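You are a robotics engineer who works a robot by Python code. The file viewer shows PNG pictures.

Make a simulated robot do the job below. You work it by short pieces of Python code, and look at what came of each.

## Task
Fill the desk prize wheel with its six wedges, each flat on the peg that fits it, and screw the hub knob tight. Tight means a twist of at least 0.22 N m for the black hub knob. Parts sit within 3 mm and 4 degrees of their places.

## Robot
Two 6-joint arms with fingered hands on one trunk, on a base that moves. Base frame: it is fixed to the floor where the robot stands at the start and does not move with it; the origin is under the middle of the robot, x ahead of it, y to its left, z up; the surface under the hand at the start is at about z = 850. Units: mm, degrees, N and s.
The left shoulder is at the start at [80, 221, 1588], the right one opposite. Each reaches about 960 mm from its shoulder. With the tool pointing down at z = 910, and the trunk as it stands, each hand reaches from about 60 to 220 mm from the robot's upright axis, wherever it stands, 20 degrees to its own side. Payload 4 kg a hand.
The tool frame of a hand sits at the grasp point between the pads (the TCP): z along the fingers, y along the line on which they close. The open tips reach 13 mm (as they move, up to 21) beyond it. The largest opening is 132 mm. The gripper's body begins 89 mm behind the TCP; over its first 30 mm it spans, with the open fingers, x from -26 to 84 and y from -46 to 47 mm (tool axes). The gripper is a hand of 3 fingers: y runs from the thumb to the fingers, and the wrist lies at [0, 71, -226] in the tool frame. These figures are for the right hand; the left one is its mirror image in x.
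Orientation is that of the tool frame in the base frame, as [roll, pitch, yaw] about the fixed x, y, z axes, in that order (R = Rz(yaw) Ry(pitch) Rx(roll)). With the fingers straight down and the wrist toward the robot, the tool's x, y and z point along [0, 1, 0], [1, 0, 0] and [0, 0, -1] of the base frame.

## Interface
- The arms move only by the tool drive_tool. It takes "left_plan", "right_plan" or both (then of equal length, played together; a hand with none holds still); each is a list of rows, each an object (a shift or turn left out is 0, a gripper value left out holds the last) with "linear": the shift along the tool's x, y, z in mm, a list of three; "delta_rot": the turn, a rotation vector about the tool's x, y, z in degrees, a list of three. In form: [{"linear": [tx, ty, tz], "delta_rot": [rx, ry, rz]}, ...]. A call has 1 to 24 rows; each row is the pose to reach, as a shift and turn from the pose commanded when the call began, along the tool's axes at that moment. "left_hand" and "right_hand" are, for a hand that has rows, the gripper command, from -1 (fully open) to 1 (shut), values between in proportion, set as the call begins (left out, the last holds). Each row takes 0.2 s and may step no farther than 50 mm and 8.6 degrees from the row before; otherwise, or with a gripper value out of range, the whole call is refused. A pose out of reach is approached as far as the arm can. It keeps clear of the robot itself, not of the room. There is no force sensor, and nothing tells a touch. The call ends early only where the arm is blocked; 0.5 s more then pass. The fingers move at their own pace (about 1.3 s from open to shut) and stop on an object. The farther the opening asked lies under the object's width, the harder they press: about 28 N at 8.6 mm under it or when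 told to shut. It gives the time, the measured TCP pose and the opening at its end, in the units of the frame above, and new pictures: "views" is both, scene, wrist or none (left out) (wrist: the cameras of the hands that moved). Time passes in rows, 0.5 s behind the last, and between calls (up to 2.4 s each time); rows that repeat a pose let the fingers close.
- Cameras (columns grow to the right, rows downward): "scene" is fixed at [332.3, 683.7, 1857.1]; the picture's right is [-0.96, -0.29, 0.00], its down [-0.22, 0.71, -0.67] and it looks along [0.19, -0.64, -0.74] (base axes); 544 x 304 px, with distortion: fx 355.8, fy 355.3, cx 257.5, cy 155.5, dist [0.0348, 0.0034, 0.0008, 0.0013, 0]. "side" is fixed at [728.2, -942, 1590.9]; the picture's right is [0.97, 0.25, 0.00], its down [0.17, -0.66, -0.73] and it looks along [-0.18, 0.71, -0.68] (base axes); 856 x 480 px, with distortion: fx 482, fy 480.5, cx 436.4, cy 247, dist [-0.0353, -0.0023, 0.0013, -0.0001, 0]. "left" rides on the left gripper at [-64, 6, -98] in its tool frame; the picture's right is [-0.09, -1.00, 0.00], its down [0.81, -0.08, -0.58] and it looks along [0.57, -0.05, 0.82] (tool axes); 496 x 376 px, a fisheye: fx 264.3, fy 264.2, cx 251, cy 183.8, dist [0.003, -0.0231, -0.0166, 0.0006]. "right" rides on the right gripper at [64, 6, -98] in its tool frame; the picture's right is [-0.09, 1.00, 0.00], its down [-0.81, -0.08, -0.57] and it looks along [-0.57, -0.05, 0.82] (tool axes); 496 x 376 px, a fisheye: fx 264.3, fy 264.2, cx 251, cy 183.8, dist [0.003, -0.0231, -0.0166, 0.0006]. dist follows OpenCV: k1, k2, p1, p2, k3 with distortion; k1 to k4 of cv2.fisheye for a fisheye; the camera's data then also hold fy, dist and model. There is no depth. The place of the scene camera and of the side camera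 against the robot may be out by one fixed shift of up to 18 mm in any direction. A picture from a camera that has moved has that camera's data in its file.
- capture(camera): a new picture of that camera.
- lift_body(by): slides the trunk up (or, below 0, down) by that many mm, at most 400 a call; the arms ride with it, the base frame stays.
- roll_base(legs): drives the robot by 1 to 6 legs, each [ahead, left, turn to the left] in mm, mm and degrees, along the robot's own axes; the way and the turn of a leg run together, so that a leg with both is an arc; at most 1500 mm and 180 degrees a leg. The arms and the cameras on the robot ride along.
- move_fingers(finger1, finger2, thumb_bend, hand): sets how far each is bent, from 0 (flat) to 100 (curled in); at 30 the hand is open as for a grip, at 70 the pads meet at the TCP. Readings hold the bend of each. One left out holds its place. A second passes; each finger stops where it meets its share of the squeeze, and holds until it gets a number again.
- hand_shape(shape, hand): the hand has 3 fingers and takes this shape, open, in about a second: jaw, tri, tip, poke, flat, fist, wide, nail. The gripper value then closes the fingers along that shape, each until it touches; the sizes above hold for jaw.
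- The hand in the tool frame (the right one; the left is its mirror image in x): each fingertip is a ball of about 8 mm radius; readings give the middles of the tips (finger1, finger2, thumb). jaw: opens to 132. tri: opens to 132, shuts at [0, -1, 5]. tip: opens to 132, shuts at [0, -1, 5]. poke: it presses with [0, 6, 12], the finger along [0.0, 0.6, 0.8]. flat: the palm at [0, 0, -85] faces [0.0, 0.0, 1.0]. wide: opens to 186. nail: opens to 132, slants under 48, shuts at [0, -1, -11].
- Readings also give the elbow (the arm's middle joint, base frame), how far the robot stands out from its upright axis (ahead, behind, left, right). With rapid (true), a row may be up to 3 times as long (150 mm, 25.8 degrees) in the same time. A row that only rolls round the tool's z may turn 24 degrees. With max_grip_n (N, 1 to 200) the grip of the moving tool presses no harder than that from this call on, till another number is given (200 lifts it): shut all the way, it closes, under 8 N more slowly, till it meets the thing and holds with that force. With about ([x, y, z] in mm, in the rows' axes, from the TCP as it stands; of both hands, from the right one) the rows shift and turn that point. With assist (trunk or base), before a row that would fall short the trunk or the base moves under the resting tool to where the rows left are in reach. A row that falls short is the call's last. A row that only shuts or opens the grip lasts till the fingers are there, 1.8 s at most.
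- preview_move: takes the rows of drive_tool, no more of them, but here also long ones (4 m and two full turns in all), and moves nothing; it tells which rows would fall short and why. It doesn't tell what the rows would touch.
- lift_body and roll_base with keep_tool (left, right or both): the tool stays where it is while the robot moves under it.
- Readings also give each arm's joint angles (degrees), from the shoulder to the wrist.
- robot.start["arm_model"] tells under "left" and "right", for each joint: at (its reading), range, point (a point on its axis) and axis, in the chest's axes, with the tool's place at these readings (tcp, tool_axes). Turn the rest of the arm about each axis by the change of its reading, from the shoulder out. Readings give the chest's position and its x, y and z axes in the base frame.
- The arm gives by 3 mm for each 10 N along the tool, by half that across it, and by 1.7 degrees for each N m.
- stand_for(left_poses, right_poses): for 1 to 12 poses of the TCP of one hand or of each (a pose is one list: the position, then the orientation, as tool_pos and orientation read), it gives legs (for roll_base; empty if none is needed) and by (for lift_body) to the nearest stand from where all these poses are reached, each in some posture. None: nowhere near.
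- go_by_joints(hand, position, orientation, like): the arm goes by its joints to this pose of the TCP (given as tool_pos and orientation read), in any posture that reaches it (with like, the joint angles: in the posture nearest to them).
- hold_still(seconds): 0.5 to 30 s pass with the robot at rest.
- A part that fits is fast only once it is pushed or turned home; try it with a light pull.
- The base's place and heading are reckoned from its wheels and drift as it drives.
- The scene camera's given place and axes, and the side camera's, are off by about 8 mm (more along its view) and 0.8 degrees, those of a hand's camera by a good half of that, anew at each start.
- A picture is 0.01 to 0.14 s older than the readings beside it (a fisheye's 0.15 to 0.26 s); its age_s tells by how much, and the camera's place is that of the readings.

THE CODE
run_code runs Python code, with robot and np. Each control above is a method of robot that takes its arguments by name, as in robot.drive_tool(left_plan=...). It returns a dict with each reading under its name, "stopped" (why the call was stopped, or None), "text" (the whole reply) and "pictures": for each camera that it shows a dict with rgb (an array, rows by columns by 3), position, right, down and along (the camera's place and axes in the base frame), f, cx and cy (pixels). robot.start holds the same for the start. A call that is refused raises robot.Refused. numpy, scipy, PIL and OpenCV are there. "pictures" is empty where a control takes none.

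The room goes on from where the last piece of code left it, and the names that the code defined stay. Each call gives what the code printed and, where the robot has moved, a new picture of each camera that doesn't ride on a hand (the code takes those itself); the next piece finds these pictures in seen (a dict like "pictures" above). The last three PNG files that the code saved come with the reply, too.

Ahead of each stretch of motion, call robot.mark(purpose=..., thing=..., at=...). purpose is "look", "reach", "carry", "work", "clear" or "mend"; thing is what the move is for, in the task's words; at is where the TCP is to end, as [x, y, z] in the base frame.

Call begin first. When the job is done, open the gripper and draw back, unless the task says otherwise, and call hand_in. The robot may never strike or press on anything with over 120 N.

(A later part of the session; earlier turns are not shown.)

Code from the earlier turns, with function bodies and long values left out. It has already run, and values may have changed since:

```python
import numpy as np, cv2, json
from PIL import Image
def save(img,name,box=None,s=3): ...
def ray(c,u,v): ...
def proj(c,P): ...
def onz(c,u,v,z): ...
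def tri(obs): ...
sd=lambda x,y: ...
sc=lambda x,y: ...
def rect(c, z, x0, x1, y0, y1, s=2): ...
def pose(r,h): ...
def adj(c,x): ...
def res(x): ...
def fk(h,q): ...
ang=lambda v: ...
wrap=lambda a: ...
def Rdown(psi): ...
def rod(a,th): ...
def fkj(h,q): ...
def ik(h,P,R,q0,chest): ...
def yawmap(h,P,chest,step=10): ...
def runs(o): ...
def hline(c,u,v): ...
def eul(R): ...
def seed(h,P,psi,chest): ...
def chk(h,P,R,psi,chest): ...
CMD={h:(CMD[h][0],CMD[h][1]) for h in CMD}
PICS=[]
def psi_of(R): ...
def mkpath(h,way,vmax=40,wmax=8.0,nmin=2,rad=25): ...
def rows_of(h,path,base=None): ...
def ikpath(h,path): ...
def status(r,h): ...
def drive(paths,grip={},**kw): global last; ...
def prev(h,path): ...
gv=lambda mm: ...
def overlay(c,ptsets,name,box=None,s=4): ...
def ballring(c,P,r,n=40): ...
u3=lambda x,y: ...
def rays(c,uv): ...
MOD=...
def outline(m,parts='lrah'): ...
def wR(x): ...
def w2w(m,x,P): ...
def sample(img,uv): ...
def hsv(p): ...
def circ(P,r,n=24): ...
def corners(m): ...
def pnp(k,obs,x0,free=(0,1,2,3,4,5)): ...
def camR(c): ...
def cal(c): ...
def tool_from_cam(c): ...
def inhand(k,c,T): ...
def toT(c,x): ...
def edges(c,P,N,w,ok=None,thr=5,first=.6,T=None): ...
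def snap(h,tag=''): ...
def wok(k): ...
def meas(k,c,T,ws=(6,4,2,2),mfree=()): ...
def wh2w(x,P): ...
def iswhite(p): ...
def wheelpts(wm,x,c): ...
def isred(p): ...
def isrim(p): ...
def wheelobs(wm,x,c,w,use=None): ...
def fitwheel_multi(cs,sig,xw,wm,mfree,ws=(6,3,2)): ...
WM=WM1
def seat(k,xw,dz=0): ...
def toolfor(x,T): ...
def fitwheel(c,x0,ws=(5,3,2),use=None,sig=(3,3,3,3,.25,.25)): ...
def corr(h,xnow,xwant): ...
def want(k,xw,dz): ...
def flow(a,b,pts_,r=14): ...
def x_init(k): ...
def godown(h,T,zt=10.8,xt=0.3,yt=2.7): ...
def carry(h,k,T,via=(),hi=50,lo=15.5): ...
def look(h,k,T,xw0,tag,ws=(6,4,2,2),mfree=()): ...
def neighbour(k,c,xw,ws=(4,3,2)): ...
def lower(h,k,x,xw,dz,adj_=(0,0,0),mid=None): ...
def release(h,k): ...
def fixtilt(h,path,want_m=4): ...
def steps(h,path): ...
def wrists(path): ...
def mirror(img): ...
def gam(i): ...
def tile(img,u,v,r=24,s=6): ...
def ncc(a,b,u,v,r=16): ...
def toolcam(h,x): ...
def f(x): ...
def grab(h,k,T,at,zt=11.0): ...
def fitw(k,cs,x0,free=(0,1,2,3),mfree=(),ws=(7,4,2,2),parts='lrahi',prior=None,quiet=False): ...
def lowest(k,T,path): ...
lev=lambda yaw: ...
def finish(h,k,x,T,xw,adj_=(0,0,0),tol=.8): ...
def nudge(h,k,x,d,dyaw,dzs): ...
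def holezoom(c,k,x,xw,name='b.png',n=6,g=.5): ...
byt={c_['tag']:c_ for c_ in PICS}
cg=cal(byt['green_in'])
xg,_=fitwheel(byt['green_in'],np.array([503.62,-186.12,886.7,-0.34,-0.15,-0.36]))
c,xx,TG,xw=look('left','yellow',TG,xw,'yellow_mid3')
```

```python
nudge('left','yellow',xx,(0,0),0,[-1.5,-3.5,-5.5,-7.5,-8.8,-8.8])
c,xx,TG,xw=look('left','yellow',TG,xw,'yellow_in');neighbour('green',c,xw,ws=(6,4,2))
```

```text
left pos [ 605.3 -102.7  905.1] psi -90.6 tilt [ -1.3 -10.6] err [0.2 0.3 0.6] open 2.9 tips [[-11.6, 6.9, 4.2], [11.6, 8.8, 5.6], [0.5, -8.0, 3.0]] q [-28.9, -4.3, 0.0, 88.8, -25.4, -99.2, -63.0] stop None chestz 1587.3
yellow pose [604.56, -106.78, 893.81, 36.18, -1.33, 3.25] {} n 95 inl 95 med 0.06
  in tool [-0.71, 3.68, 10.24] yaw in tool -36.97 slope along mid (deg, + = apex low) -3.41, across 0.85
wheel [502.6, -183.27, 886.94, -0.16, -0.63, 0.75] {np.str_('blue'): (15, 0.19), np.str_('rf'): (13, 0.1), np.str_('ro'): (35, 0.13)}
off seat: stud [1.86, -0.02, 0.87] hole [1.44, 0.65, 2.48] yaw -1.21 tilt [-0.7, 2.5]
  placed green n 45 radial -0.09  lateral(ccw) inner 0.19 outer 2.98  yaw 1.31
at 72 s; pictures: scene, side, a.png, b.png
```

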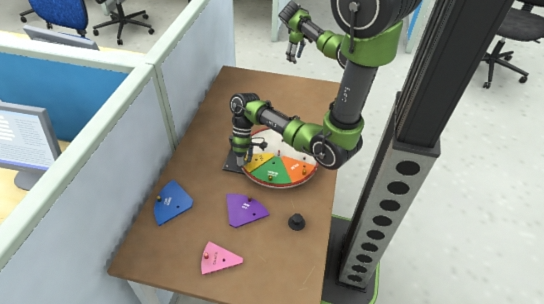

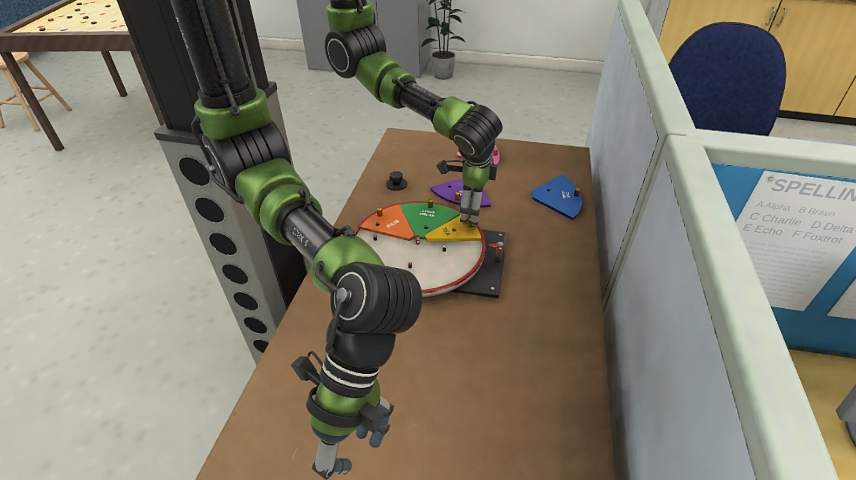

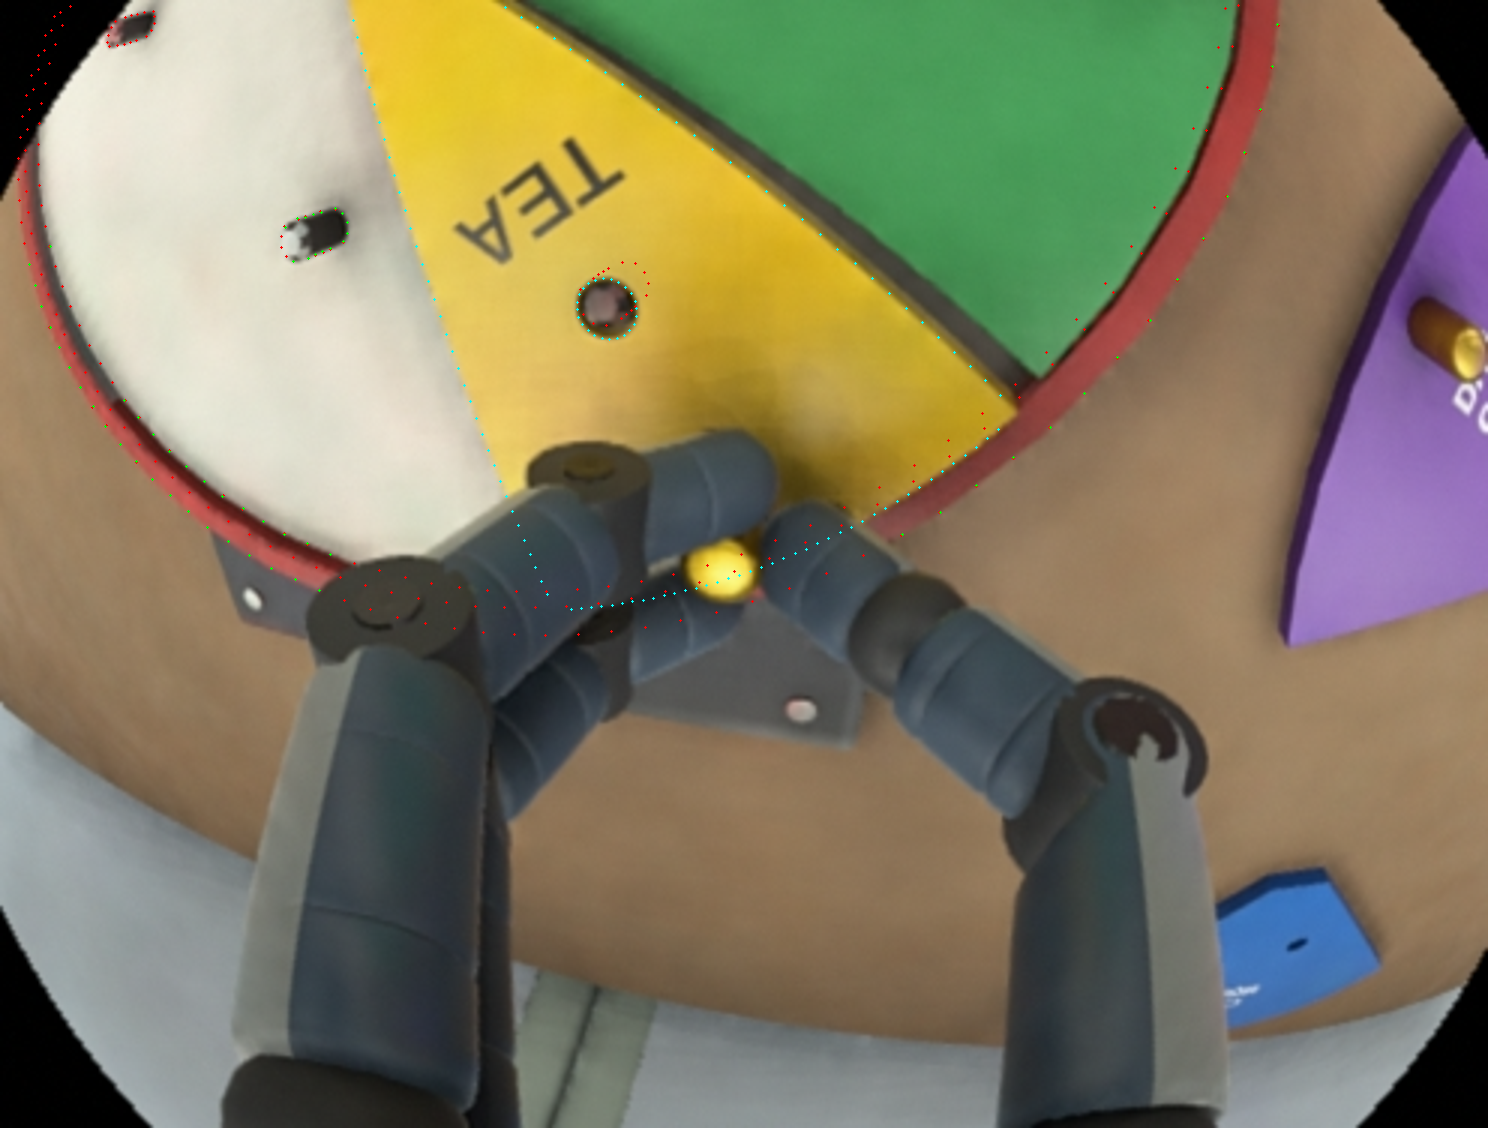

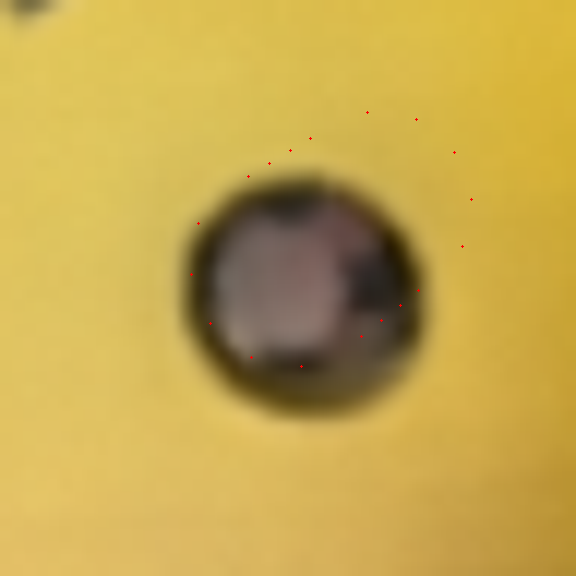

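```python
p,R=CMD['left'];robot.mark(purpose='carry',thing='yellow wedge',at=p.round(0).tolist())
drive({'left':[(p+[-1.2,0.5,0],R),(p+[-1.2,0.5,0.3],R),(p+[-1.2,0.5,1.0],R)]},{'left':gv(13)})
c,xx,T2,xw=look('left','yellow',TG,xw,'yellow_out');neighbour('green',c,xw,ws=(6,4,2));neighbour('yellow',c,xw,ws=(8,6,4,2))
```

```text
left pos [ 604.5 -104.1  904.8] psi -90.6 tilt [ -1.3 -10.6] err [ 0.6 -1.6 -0.7] open 15.3 tips [[-11.7, 16.6, 5.0], [12.2, 14.8, 5.5], [-0.6, -16.1, 2.7]] q [-28.9, -4.4, 0.0, 89.0, -25.4, -99.2, -62.9] stop None chestz 1587.3
yellow pose [603.88, -109.0, 894.75, 36.29, 0.81, 0.23] {} n 93 inl 82 med 0.08
  in tool [0.06, 3.69, 11.18] yaw in tool -36.48 slope along mid (deg, + = apex low) 0.30, across 0.79
wheel [502.22, -185.29, 889.26, 0.01, -0.67, 0.69] {np.str_('blue'): (15, 0.14), np.str_('rf'): (12, 0.13), np.str_('ro'): (35, 0.14)}
off seat: stud [1.78, -0.52, -0.54] hole [1.27, 0.16, -1.37] yaw -1.27 tilt [1.48, -0.46]
  placed green n 45 radial -0.04  lateral(ccw) inner 0.23 outer 2.81  yaw 1.22
  placed yellow n 89 radial 1.07  lateral(ccw) inner 1.56 outer -1.82  yaw -1.59
at 73 s; pictures: scene, side, a.png, b.png
```

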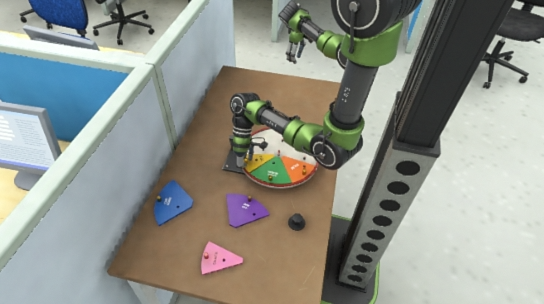

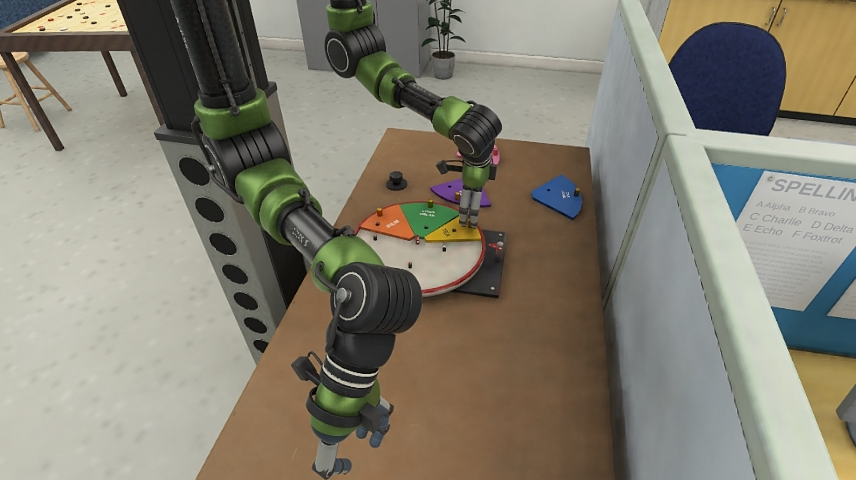

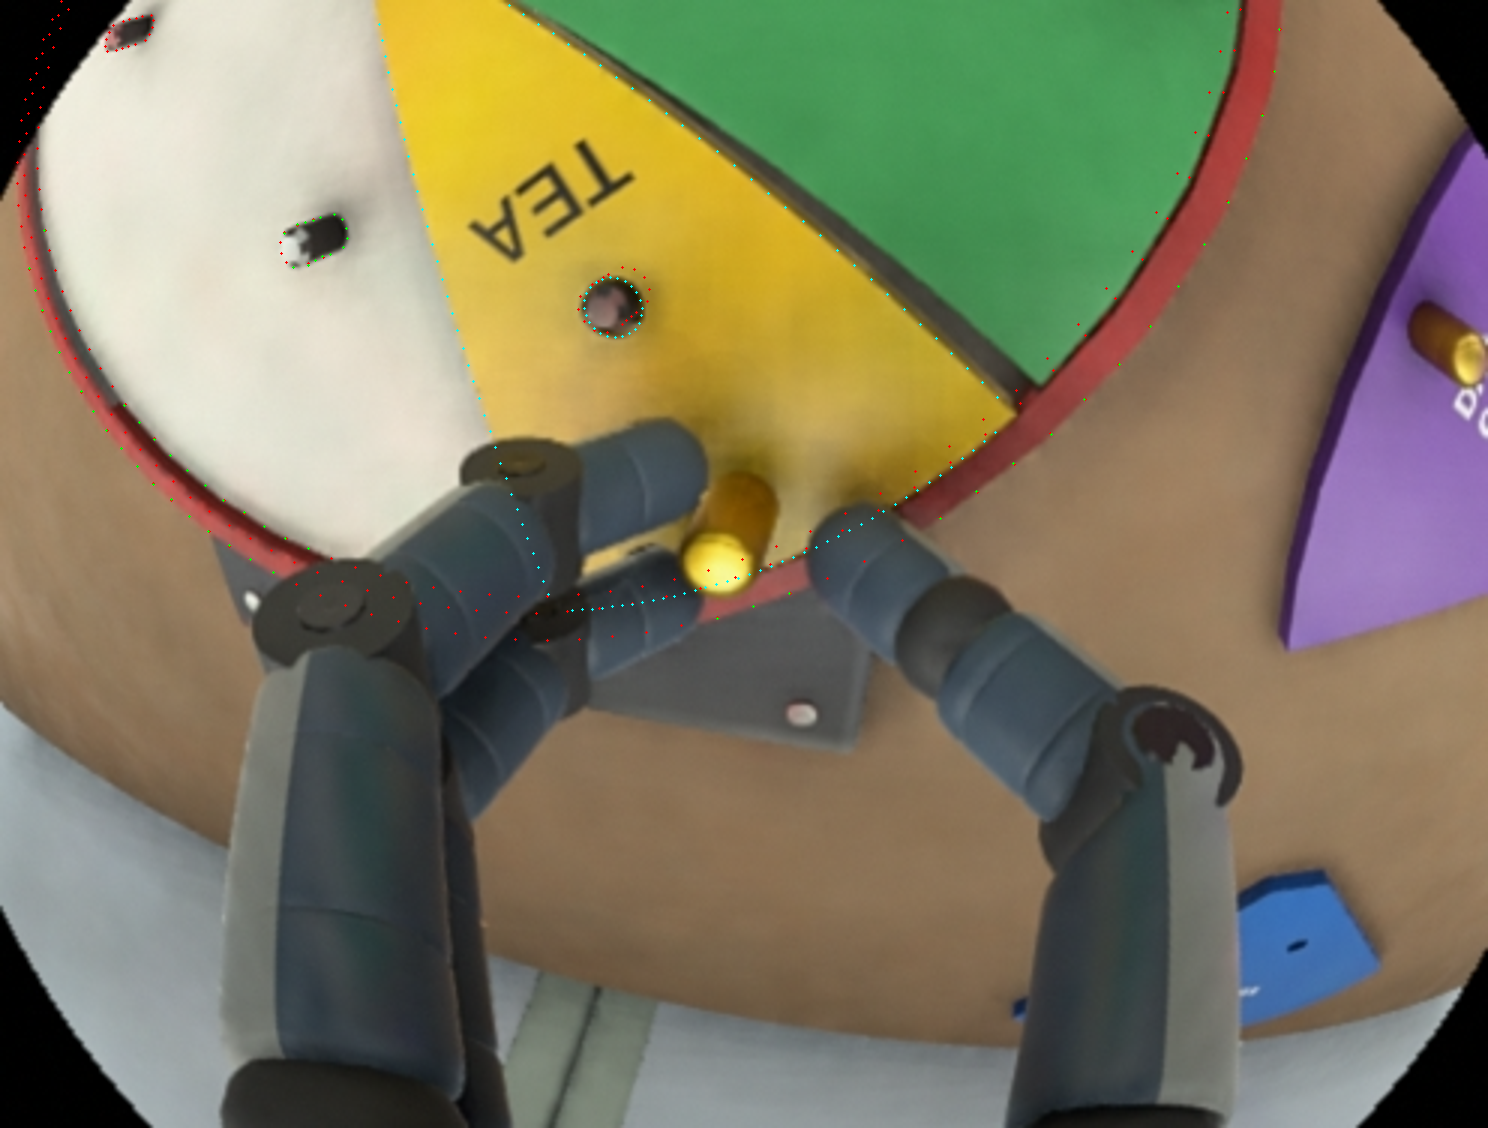

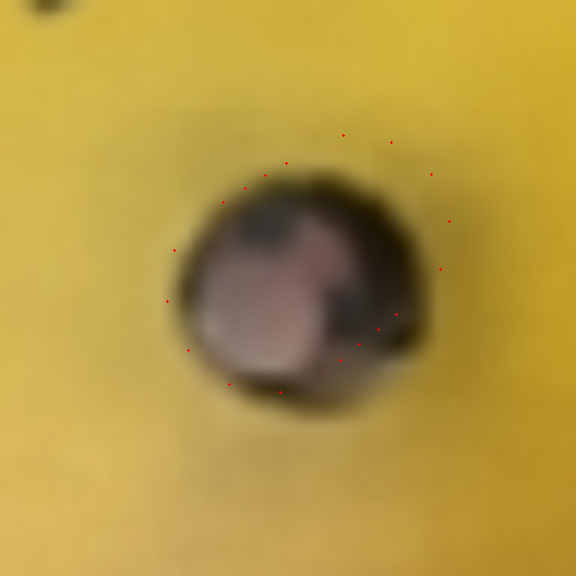

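```python
p,R=CMD['left'];d=np.array([-.6,.8,0]);robot.mark(purpose='work',thing='yellow wedge',at=(p+5.3*d).round(0).tolist())
drive({'left':[(p+2*d+[0,0,1],R),(p+4*d+[0,0,1.5],R),(p+5.3*d+[0,0,1.5],R),(p+5.3*d+[0,0,1.5],R)]})
c=snap('left','yellow_nudge');xw,_=fitwheel(c,xw);neighbour('green',c,xw,ws=(6,4,2));x_=neighbour('yellow',c,xw,ws=(8,6,4,2));print(toT(c,x_)[0]);save(c['rgb'],'a.png',None,3)
```

```text
left pos [601.5 -99.7 907.3] psi -90.6 tilt [ -1.3 -10.6] err [ 0.8 -1.4  0.3] open 12.3 tips [[-12.2, 15.3, 4.8], [12.2, 14.8, 5.5], [-0.3, -15.7, 5.2]] q [-28.5, -5.2, 0.0, 90.1, -25.5, -99.3, -63.4] stop None chestz 1587.3
wheel [502.88, -185.57, 889.05, -0.02, -0.67, 0.68] {np.str_('blue'): (15, 0.15), np.str_('rf'): (12, 0.1), np.str_('ro'): (34, 0.11)}
  placed green n 43 radial -0.05  lateral(ccw) inner 0.15 outer 3.08  yaw 1.38
  placed yellow n 102 radial 0.61  lateral(ccw) inner -2.57 outer 3.22  yaw 2.72
[-0.1  4.6 12.1]
at 74 s; pictures: scene, side, a.png
```

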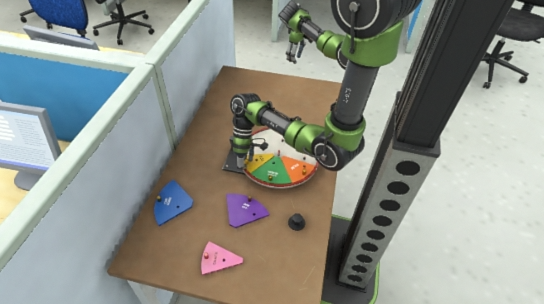

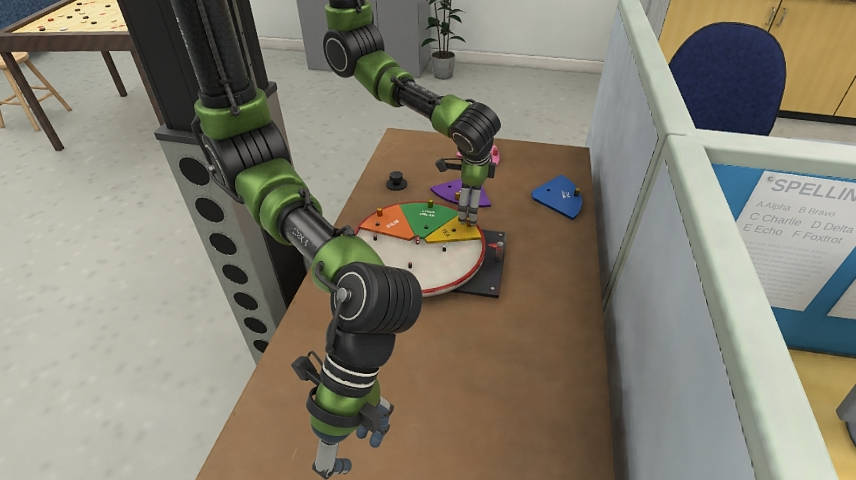

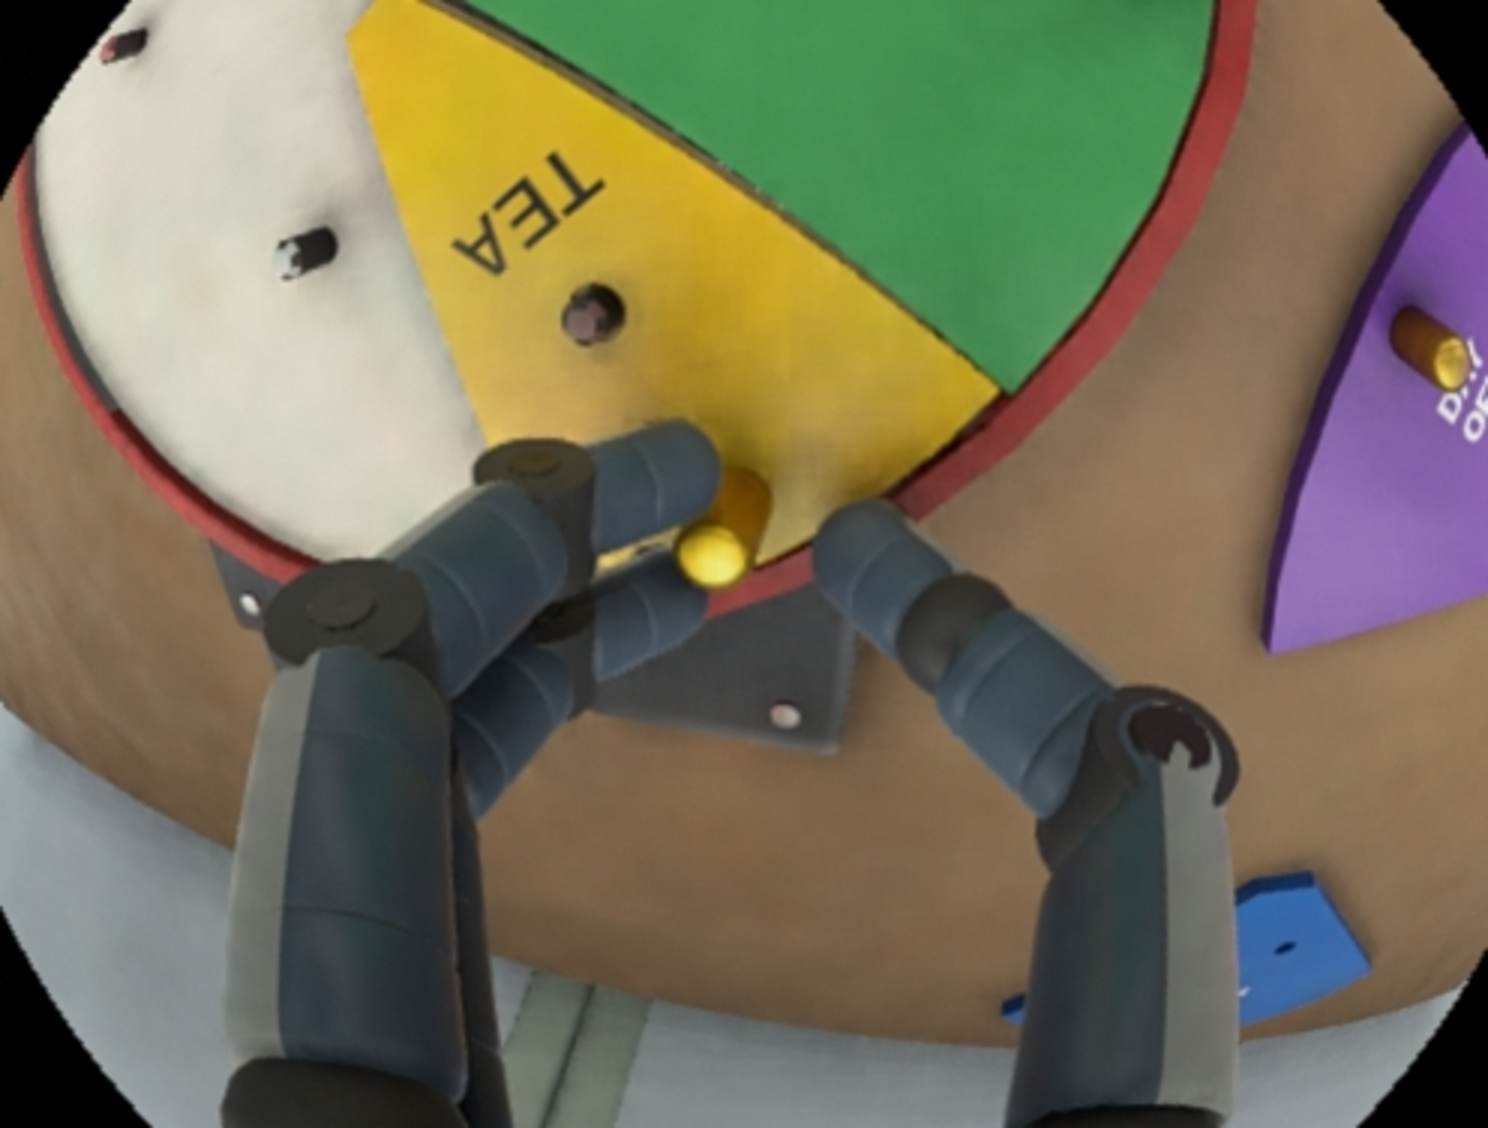

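```python
p,R=CMD['left'];robot.mark(purpose='mend',thing='yellow wedge',at=(p+[1,-9,0]).round(0).tolist())
drive({'left':[(p+[0,-3.5,0.5],R),(p+[0,-7,1],R),(p+[0,-7,1],R)]})
c=snap('left','yellow_nudge2');xw,_=fitwheel(c,xw)
def placed(k,c,xw,x0=None,ws=(8,6,4,2)):
    return neighbour(k,c,xw,ws=ws)
x_=placed('yellow',c,xw);print(toT(c,x_)[0])
overlay(cal(c),[circ(x_[:3]+[0,0,z],6) for z in(0,10,18)],'a.png',(190,120,320,230),10)
```

```text
left pos [ 601.1 -106.   908.1] psi -90.6 tilt [ -1.3 -10.6] err [ 0.4 -0.7  0.1] open 12.0 tips [[-12.2, 15.3, 4.8], [12.3, 14.0, 4.9], [-0.3, -15.7, 5.2]] q [-29.7, -4.8, 0.0, 89.8, -25.3, -100.0, -62.4] stop None chestz 1587.3
wheel [502.83, -185.04, 888.68, -0.28, -0.7, 0.7] {np.str_('blue'): (15, 0.18), np.str_('pink'): (2, 0.14), np.str_('rf'): (12, 0.09), np.str_('ro'): (37, 0.12)}
  placed yellow n 79 radial 0.20  lateral(ccw) inner -1.53 outer 3.41  yaw 2.32
[ 0.9 -0.9 12.5]
at 75 s; pictures: scene, side, a.png
```

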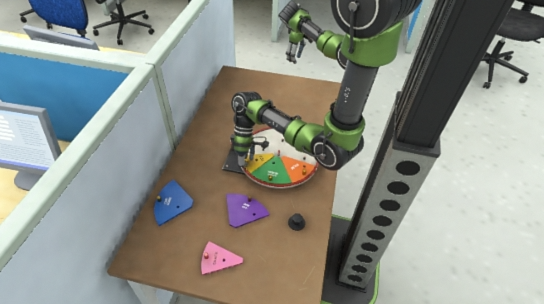

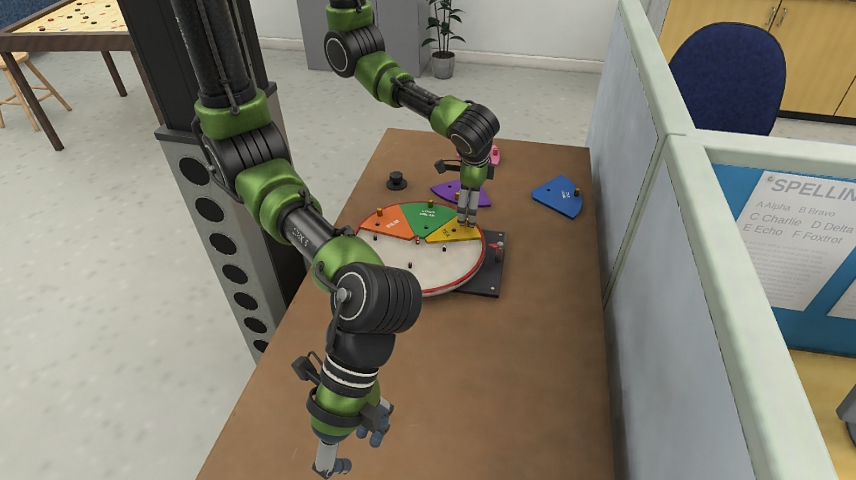

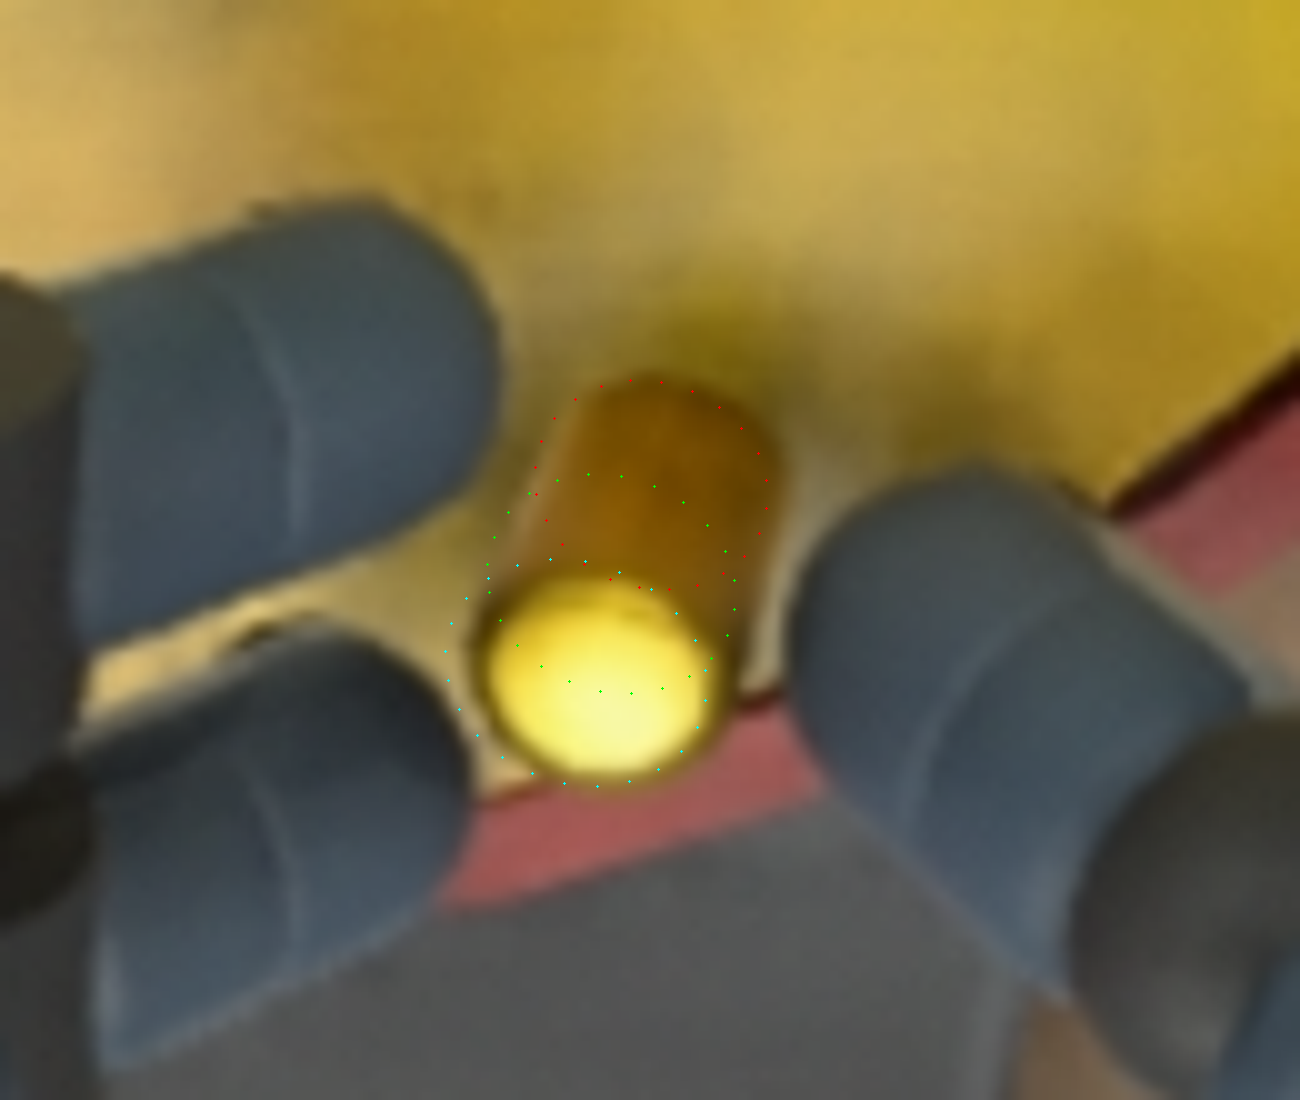

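```python
p,R=CMD['left']
drive({'left':[(p+[0.4,-1.5,0],R),(p+[1.1,-2.6,0],R),(p+[1.1,-2.6,0],R)]})
c=snap('left','yellow_nudge3');xw,_=fitwheel(c,xw);x_=placed('yellow',c,xw);x_=placed('yellow',c,xw,ws=(4,3,2));placed('green',c,xw);print(toT(c,x_)[0]);save(c['rgb'],'a.png',None,3)
```

```text
left pos [ 602.1 -107.6  907.1] psi -90.6 tilt [ -1.3 -10.6] err [ 0.3  0.3 -0.9] open 11.9 tips [[-12.2, 15.3, 4.8], [12.3, 14.0, 4.9], [-0.3, -15.7, 5.2]] q [-29.8, -4.5, 0.0, 89.4, -25.2, -99.9, -62.3] stop None chestz 1587.3
wheel [503.97, -185.74, 888.76, -0.27, -0.74, 0.7] {np.str_('blue'): (15, 0.13), np.str_('pink'): (3, 0.05), np.str_('rf'): (11, 0.09), np.str_('ro'): (36, 0.1)}
  placed yellow n 65 radial -0.48  lateral(ccw) inner -1.18 outer 2.16  yaw 1.57
  placed yellow n 64 radial -0.50  lateral(ccw) inner -1.19 outer 2.21  yaw 1.60
  placed green n 51 radial -0.26  lateral(ccw) inner 0.14 outer 3.69  yaw 1.67
[ 0.8 -2.2 12. ]
at 75 s; pictures: scene, side, a.png
```

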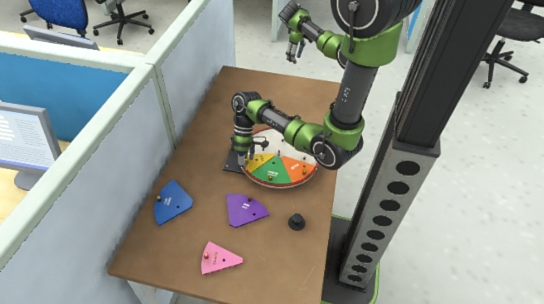

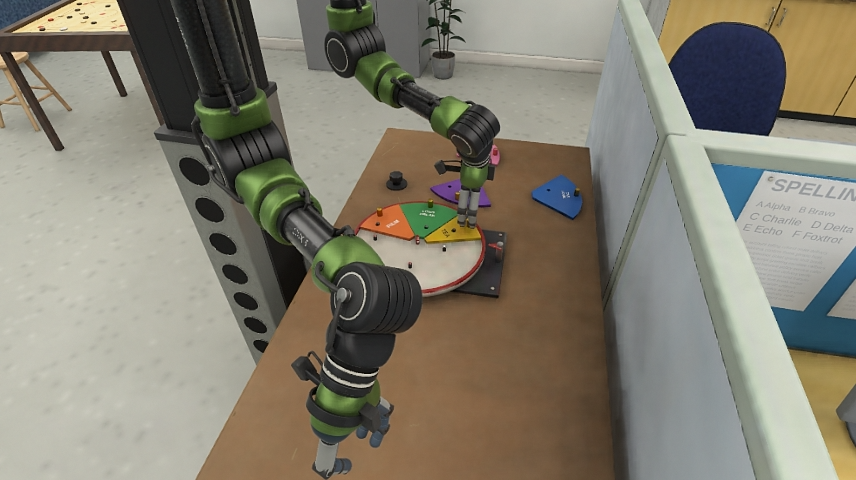

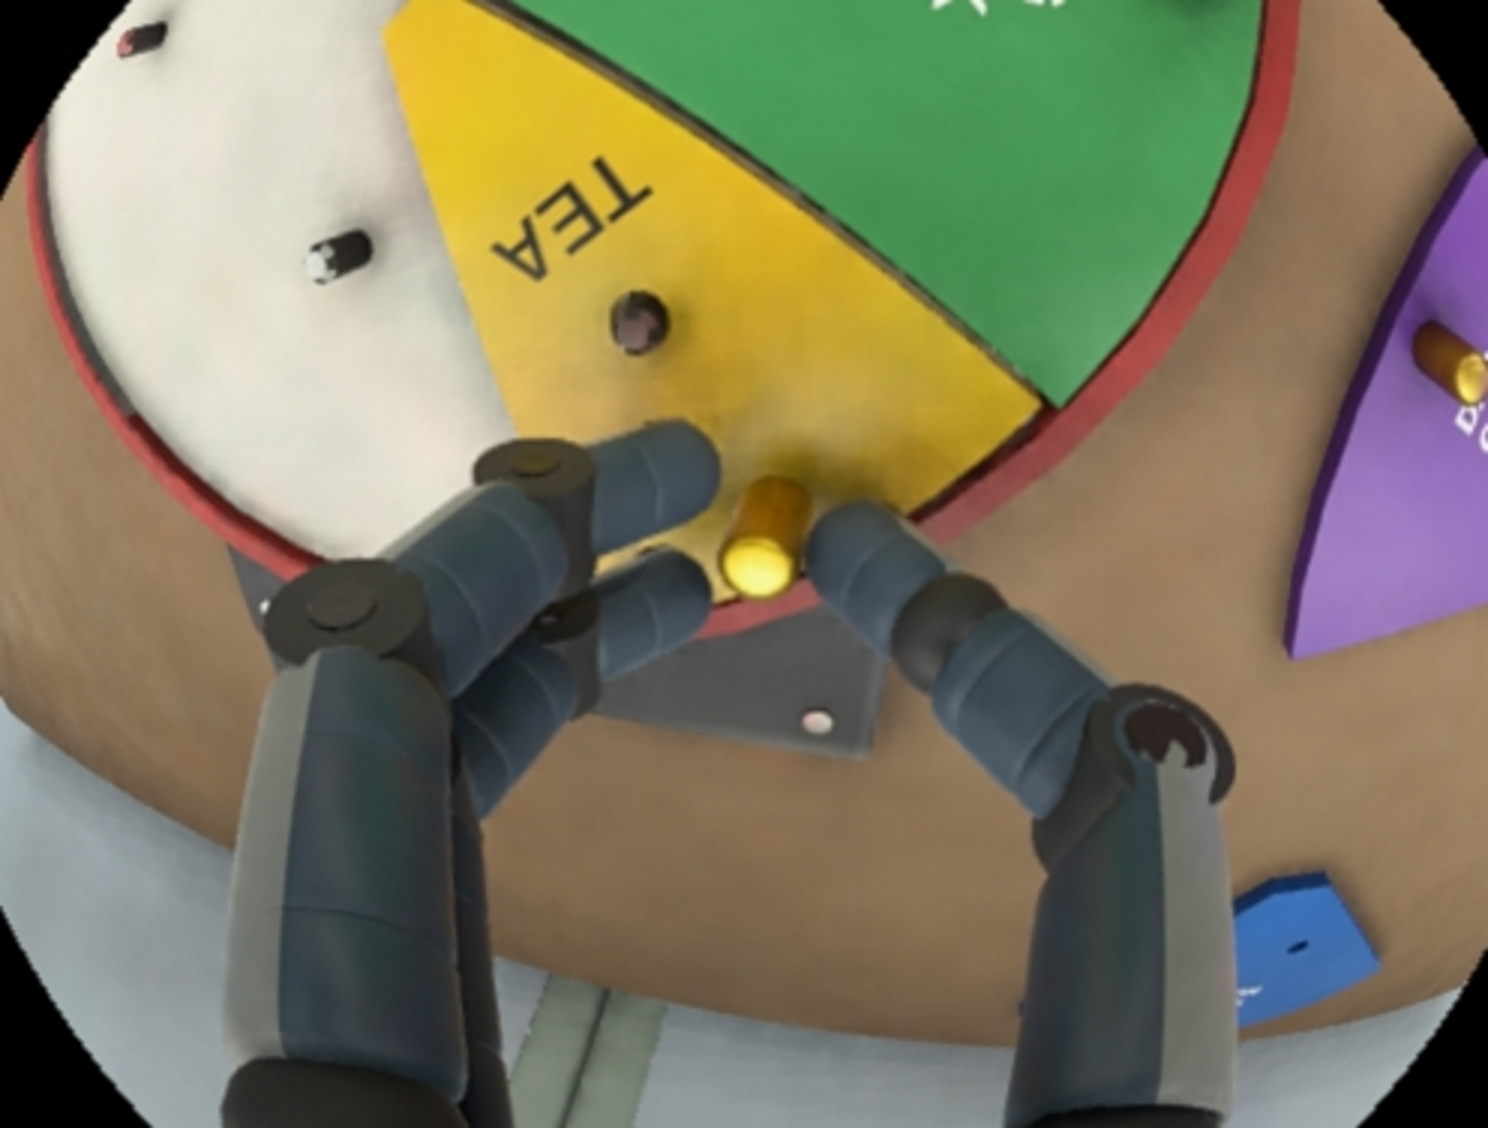

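```python
p,R=CMD['left']
drive({'left':[(p+[0.9,-0.9,0],R)]*2})
c=snap('left','yellow_nudge4');xw,_=fitwheel(c,xw);x_=placed('yellow',c,xw);x_=placed('yellow',c,xw,ws=(4,3,2));placed('green',c,xw);print(toT(c,x_)[0]);save(c['rgb'],'a.png',None,3)
```

```text
left pos [ 603.4 -108.5  907.3] psi -90.6 tilt [ -1.3 -10.6] err [ 0.7  0.3 -0.7] open 11.9 tips [[-12.2, 15.3, 4.8], [12.3, 14.0, 4.9], [-0.3, -15.7, 5.2]] q [-29.8, -4.3, 0.0, 89.3, -25.2, -100.0, -62.3] stop None chestz 1587.3
wheel [503.59, -185.51, 889.66, -0.61, -0.73, 0.71] {np.str_('blue'): (15, 0.13), np.str_('pink'): (2, 0.05), np.str_('rf'): (13, 0.03), np.str_('ro'): (37, 0.12)}
  placed yellow n 65 radial -0.62  lateral(ccw) inner -0.94 outer 1.76  yaw 1.27
  placed yellow n 65 radial -0.62  lateral(ccw) inner -0.95 outer 1.76  yaw 1.27
  placed green n 49 radial -0.24  lateral(ccw) inner 0.23 outer 3.94  yaw 1.75
[ 0.  -2.  12.3]
at 76 s; pictures: scene, side, a.png
```

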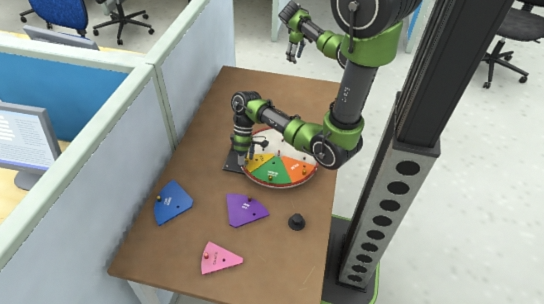

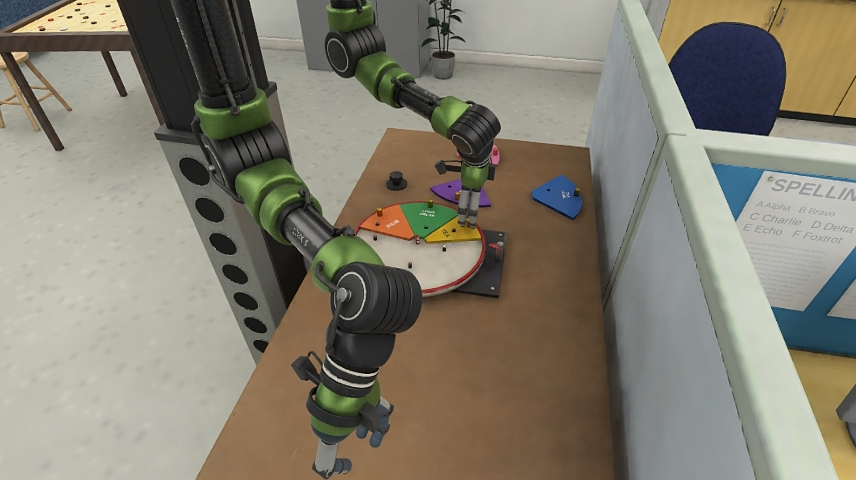

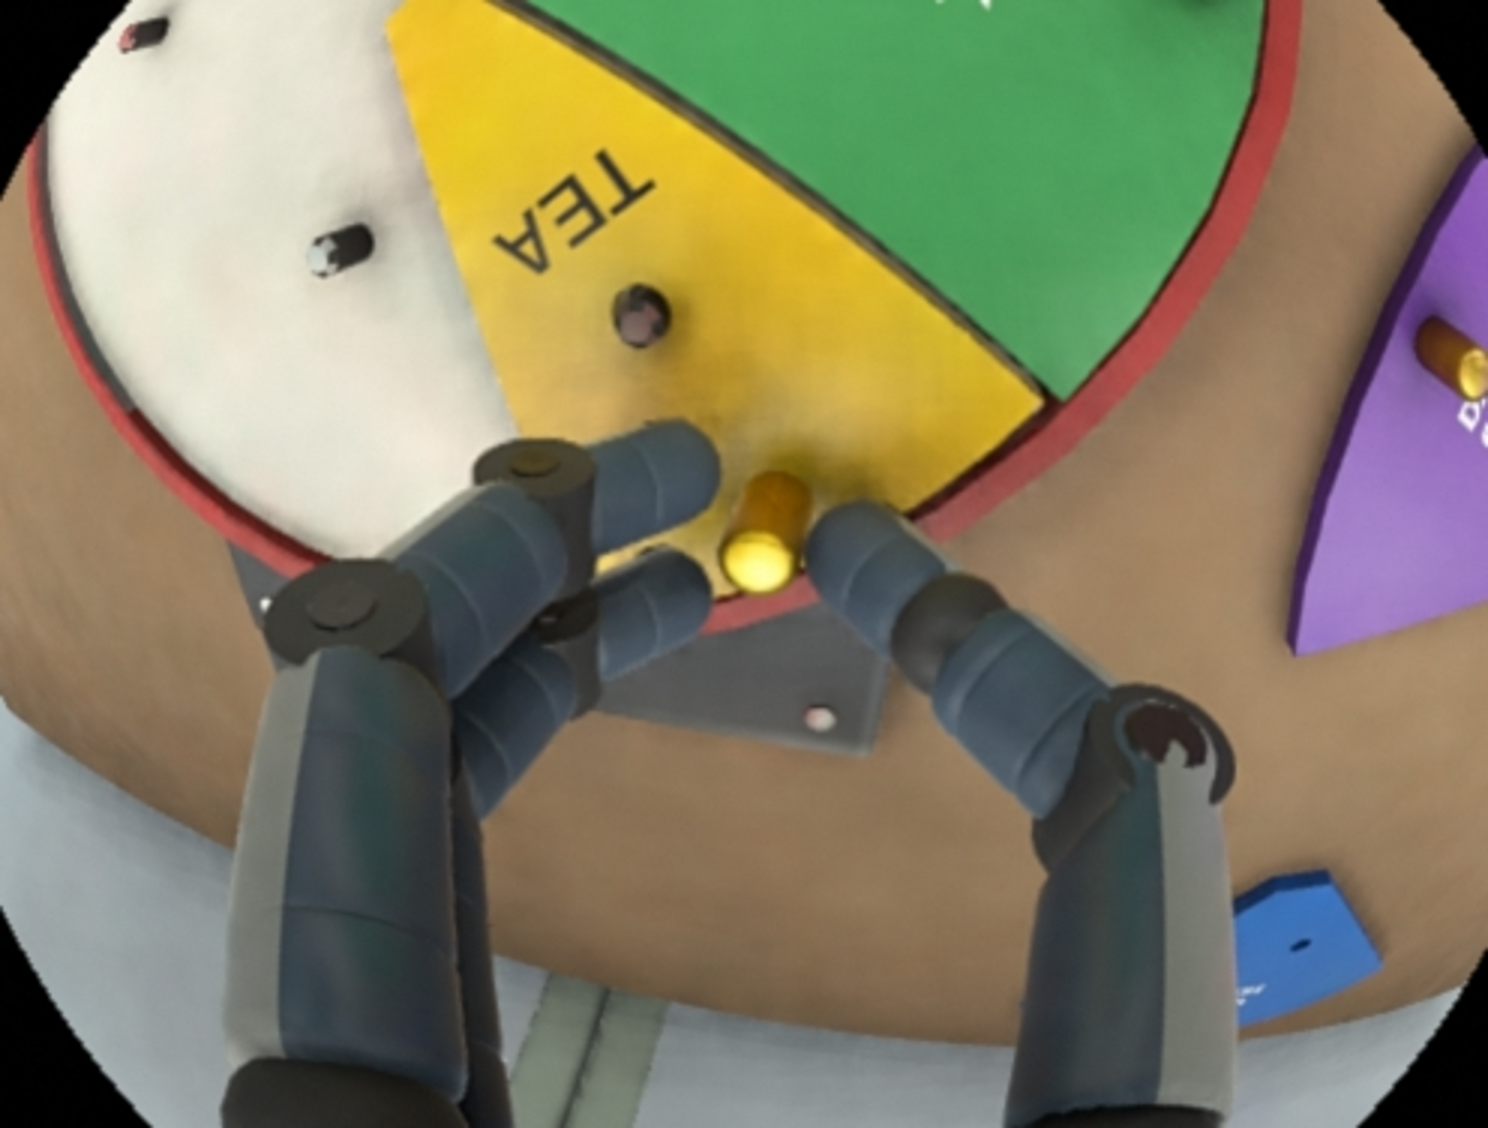

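```python
p,R=CMD['left']
drive({'left':[(p+[0.5,-0.7,0],R),(p+[0.5,-0.7,0],R),(p+[0.3,2,2],R),(p+[0,3,12],R)]})
def approach(h,k,S,psi,lift=30):
    p,R=CMD[h];Rg=Rdown(psi);G=np.r_[S[:2],0]-Rg[:,1]*2.7
    robot.mark(purpose='reach',thing=k+' wedge',at=[float(G[0]),float(G[1]),874])
    path=mkpath(h,[(p+[0,0,lift],R,20),(G+[0,0,940],Rg),(G+[0,0,902],Rg,25)],vmax=42,wmax=8)
    o=ikpath(h,path);print(len(path),o[:,-2].max(),o[:,-1].min(),wrists(path)[:,0].max());assert o[:,-1].min()>3 and o[:,-2].max()<1
    drive({h:path},{h:gv(30)})
    c=snap(h,k+'_lo');x0=x_init(k);x0[:2]=S[:2];x0[2]=864
    x,m,ob=fitw(k,[cal(c)],x0,(0,1,2,3),(),ws=(12,8,4,2),parts='lra')
    x,m,ob=fitw(k,[cal(c)],x,(0,1,2,3,4,5),('hx','hy'),ws=(8,4,2,2),parts='lrah')
    print('stud in tool',toT(c,x)[0],'hole r %.2f'%np.hypot(m['hx'],m['hy']),'peg r %.2f'%np.hypot(WM[k+'x'],WM[k+'y']))
    overlay(cal(c),[w2w(m,x,outline(m,'lrahi')[0]),ob[0][1][ob[0][3]],circ(x[:3],6),circ(x[:3]+[0,0,18],6)],'a.png',None,3)
    return c,x,m
c,xx,m=approach('left','purple',np.array([551,24.5]),-150)
```

```text
left pos [ 601.7 -106.5  920.8] psi -90.6 tilt [ -1.3 -10.6] err [-1.  -0.7  0.8] open 11.9 tips [[-12.2, 15.3, 4.8], [12.3, 14.0, 4.9], [-0.3, -15.7, 5.2]] q [-29.5, -5.0, 0.0, 92.2, -25.5, -101.7, -63.6] stop None chestz 1587.3
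13 0.08585492241067767 10.476263313068856 607.0147904847349
left pos [552.3  25.6 903.9] psi -149.7 tilt [-0. -0.] err [-1.  -0.3  1.9] open 27.7 tips [[-12.7, 23.2, 5.6], [12.1, 23.3, 5.0], [-0.3, -24.1, 4.5]] q [-14.1, -26.7, 0.0, 104.9, -34.5, -52.8, -120.5] stop None chestz 1586.7
purple pose [549.08, 25.34, 863.04, -102.55, 0.0, 0.0] {} n 95 inl 87 med 0.13
purple pose [549.8, 25.76, 863.66, -102.45, -0.27, 1.65] {'hx': 86.68, 'hy': -40.61} n 120 inl 117 med 0.10
stud in tool [-0.2  4.2 39.5] hole r 95.72 peg r 94.91
at 80 s; pictures: scene, side, a.png
```

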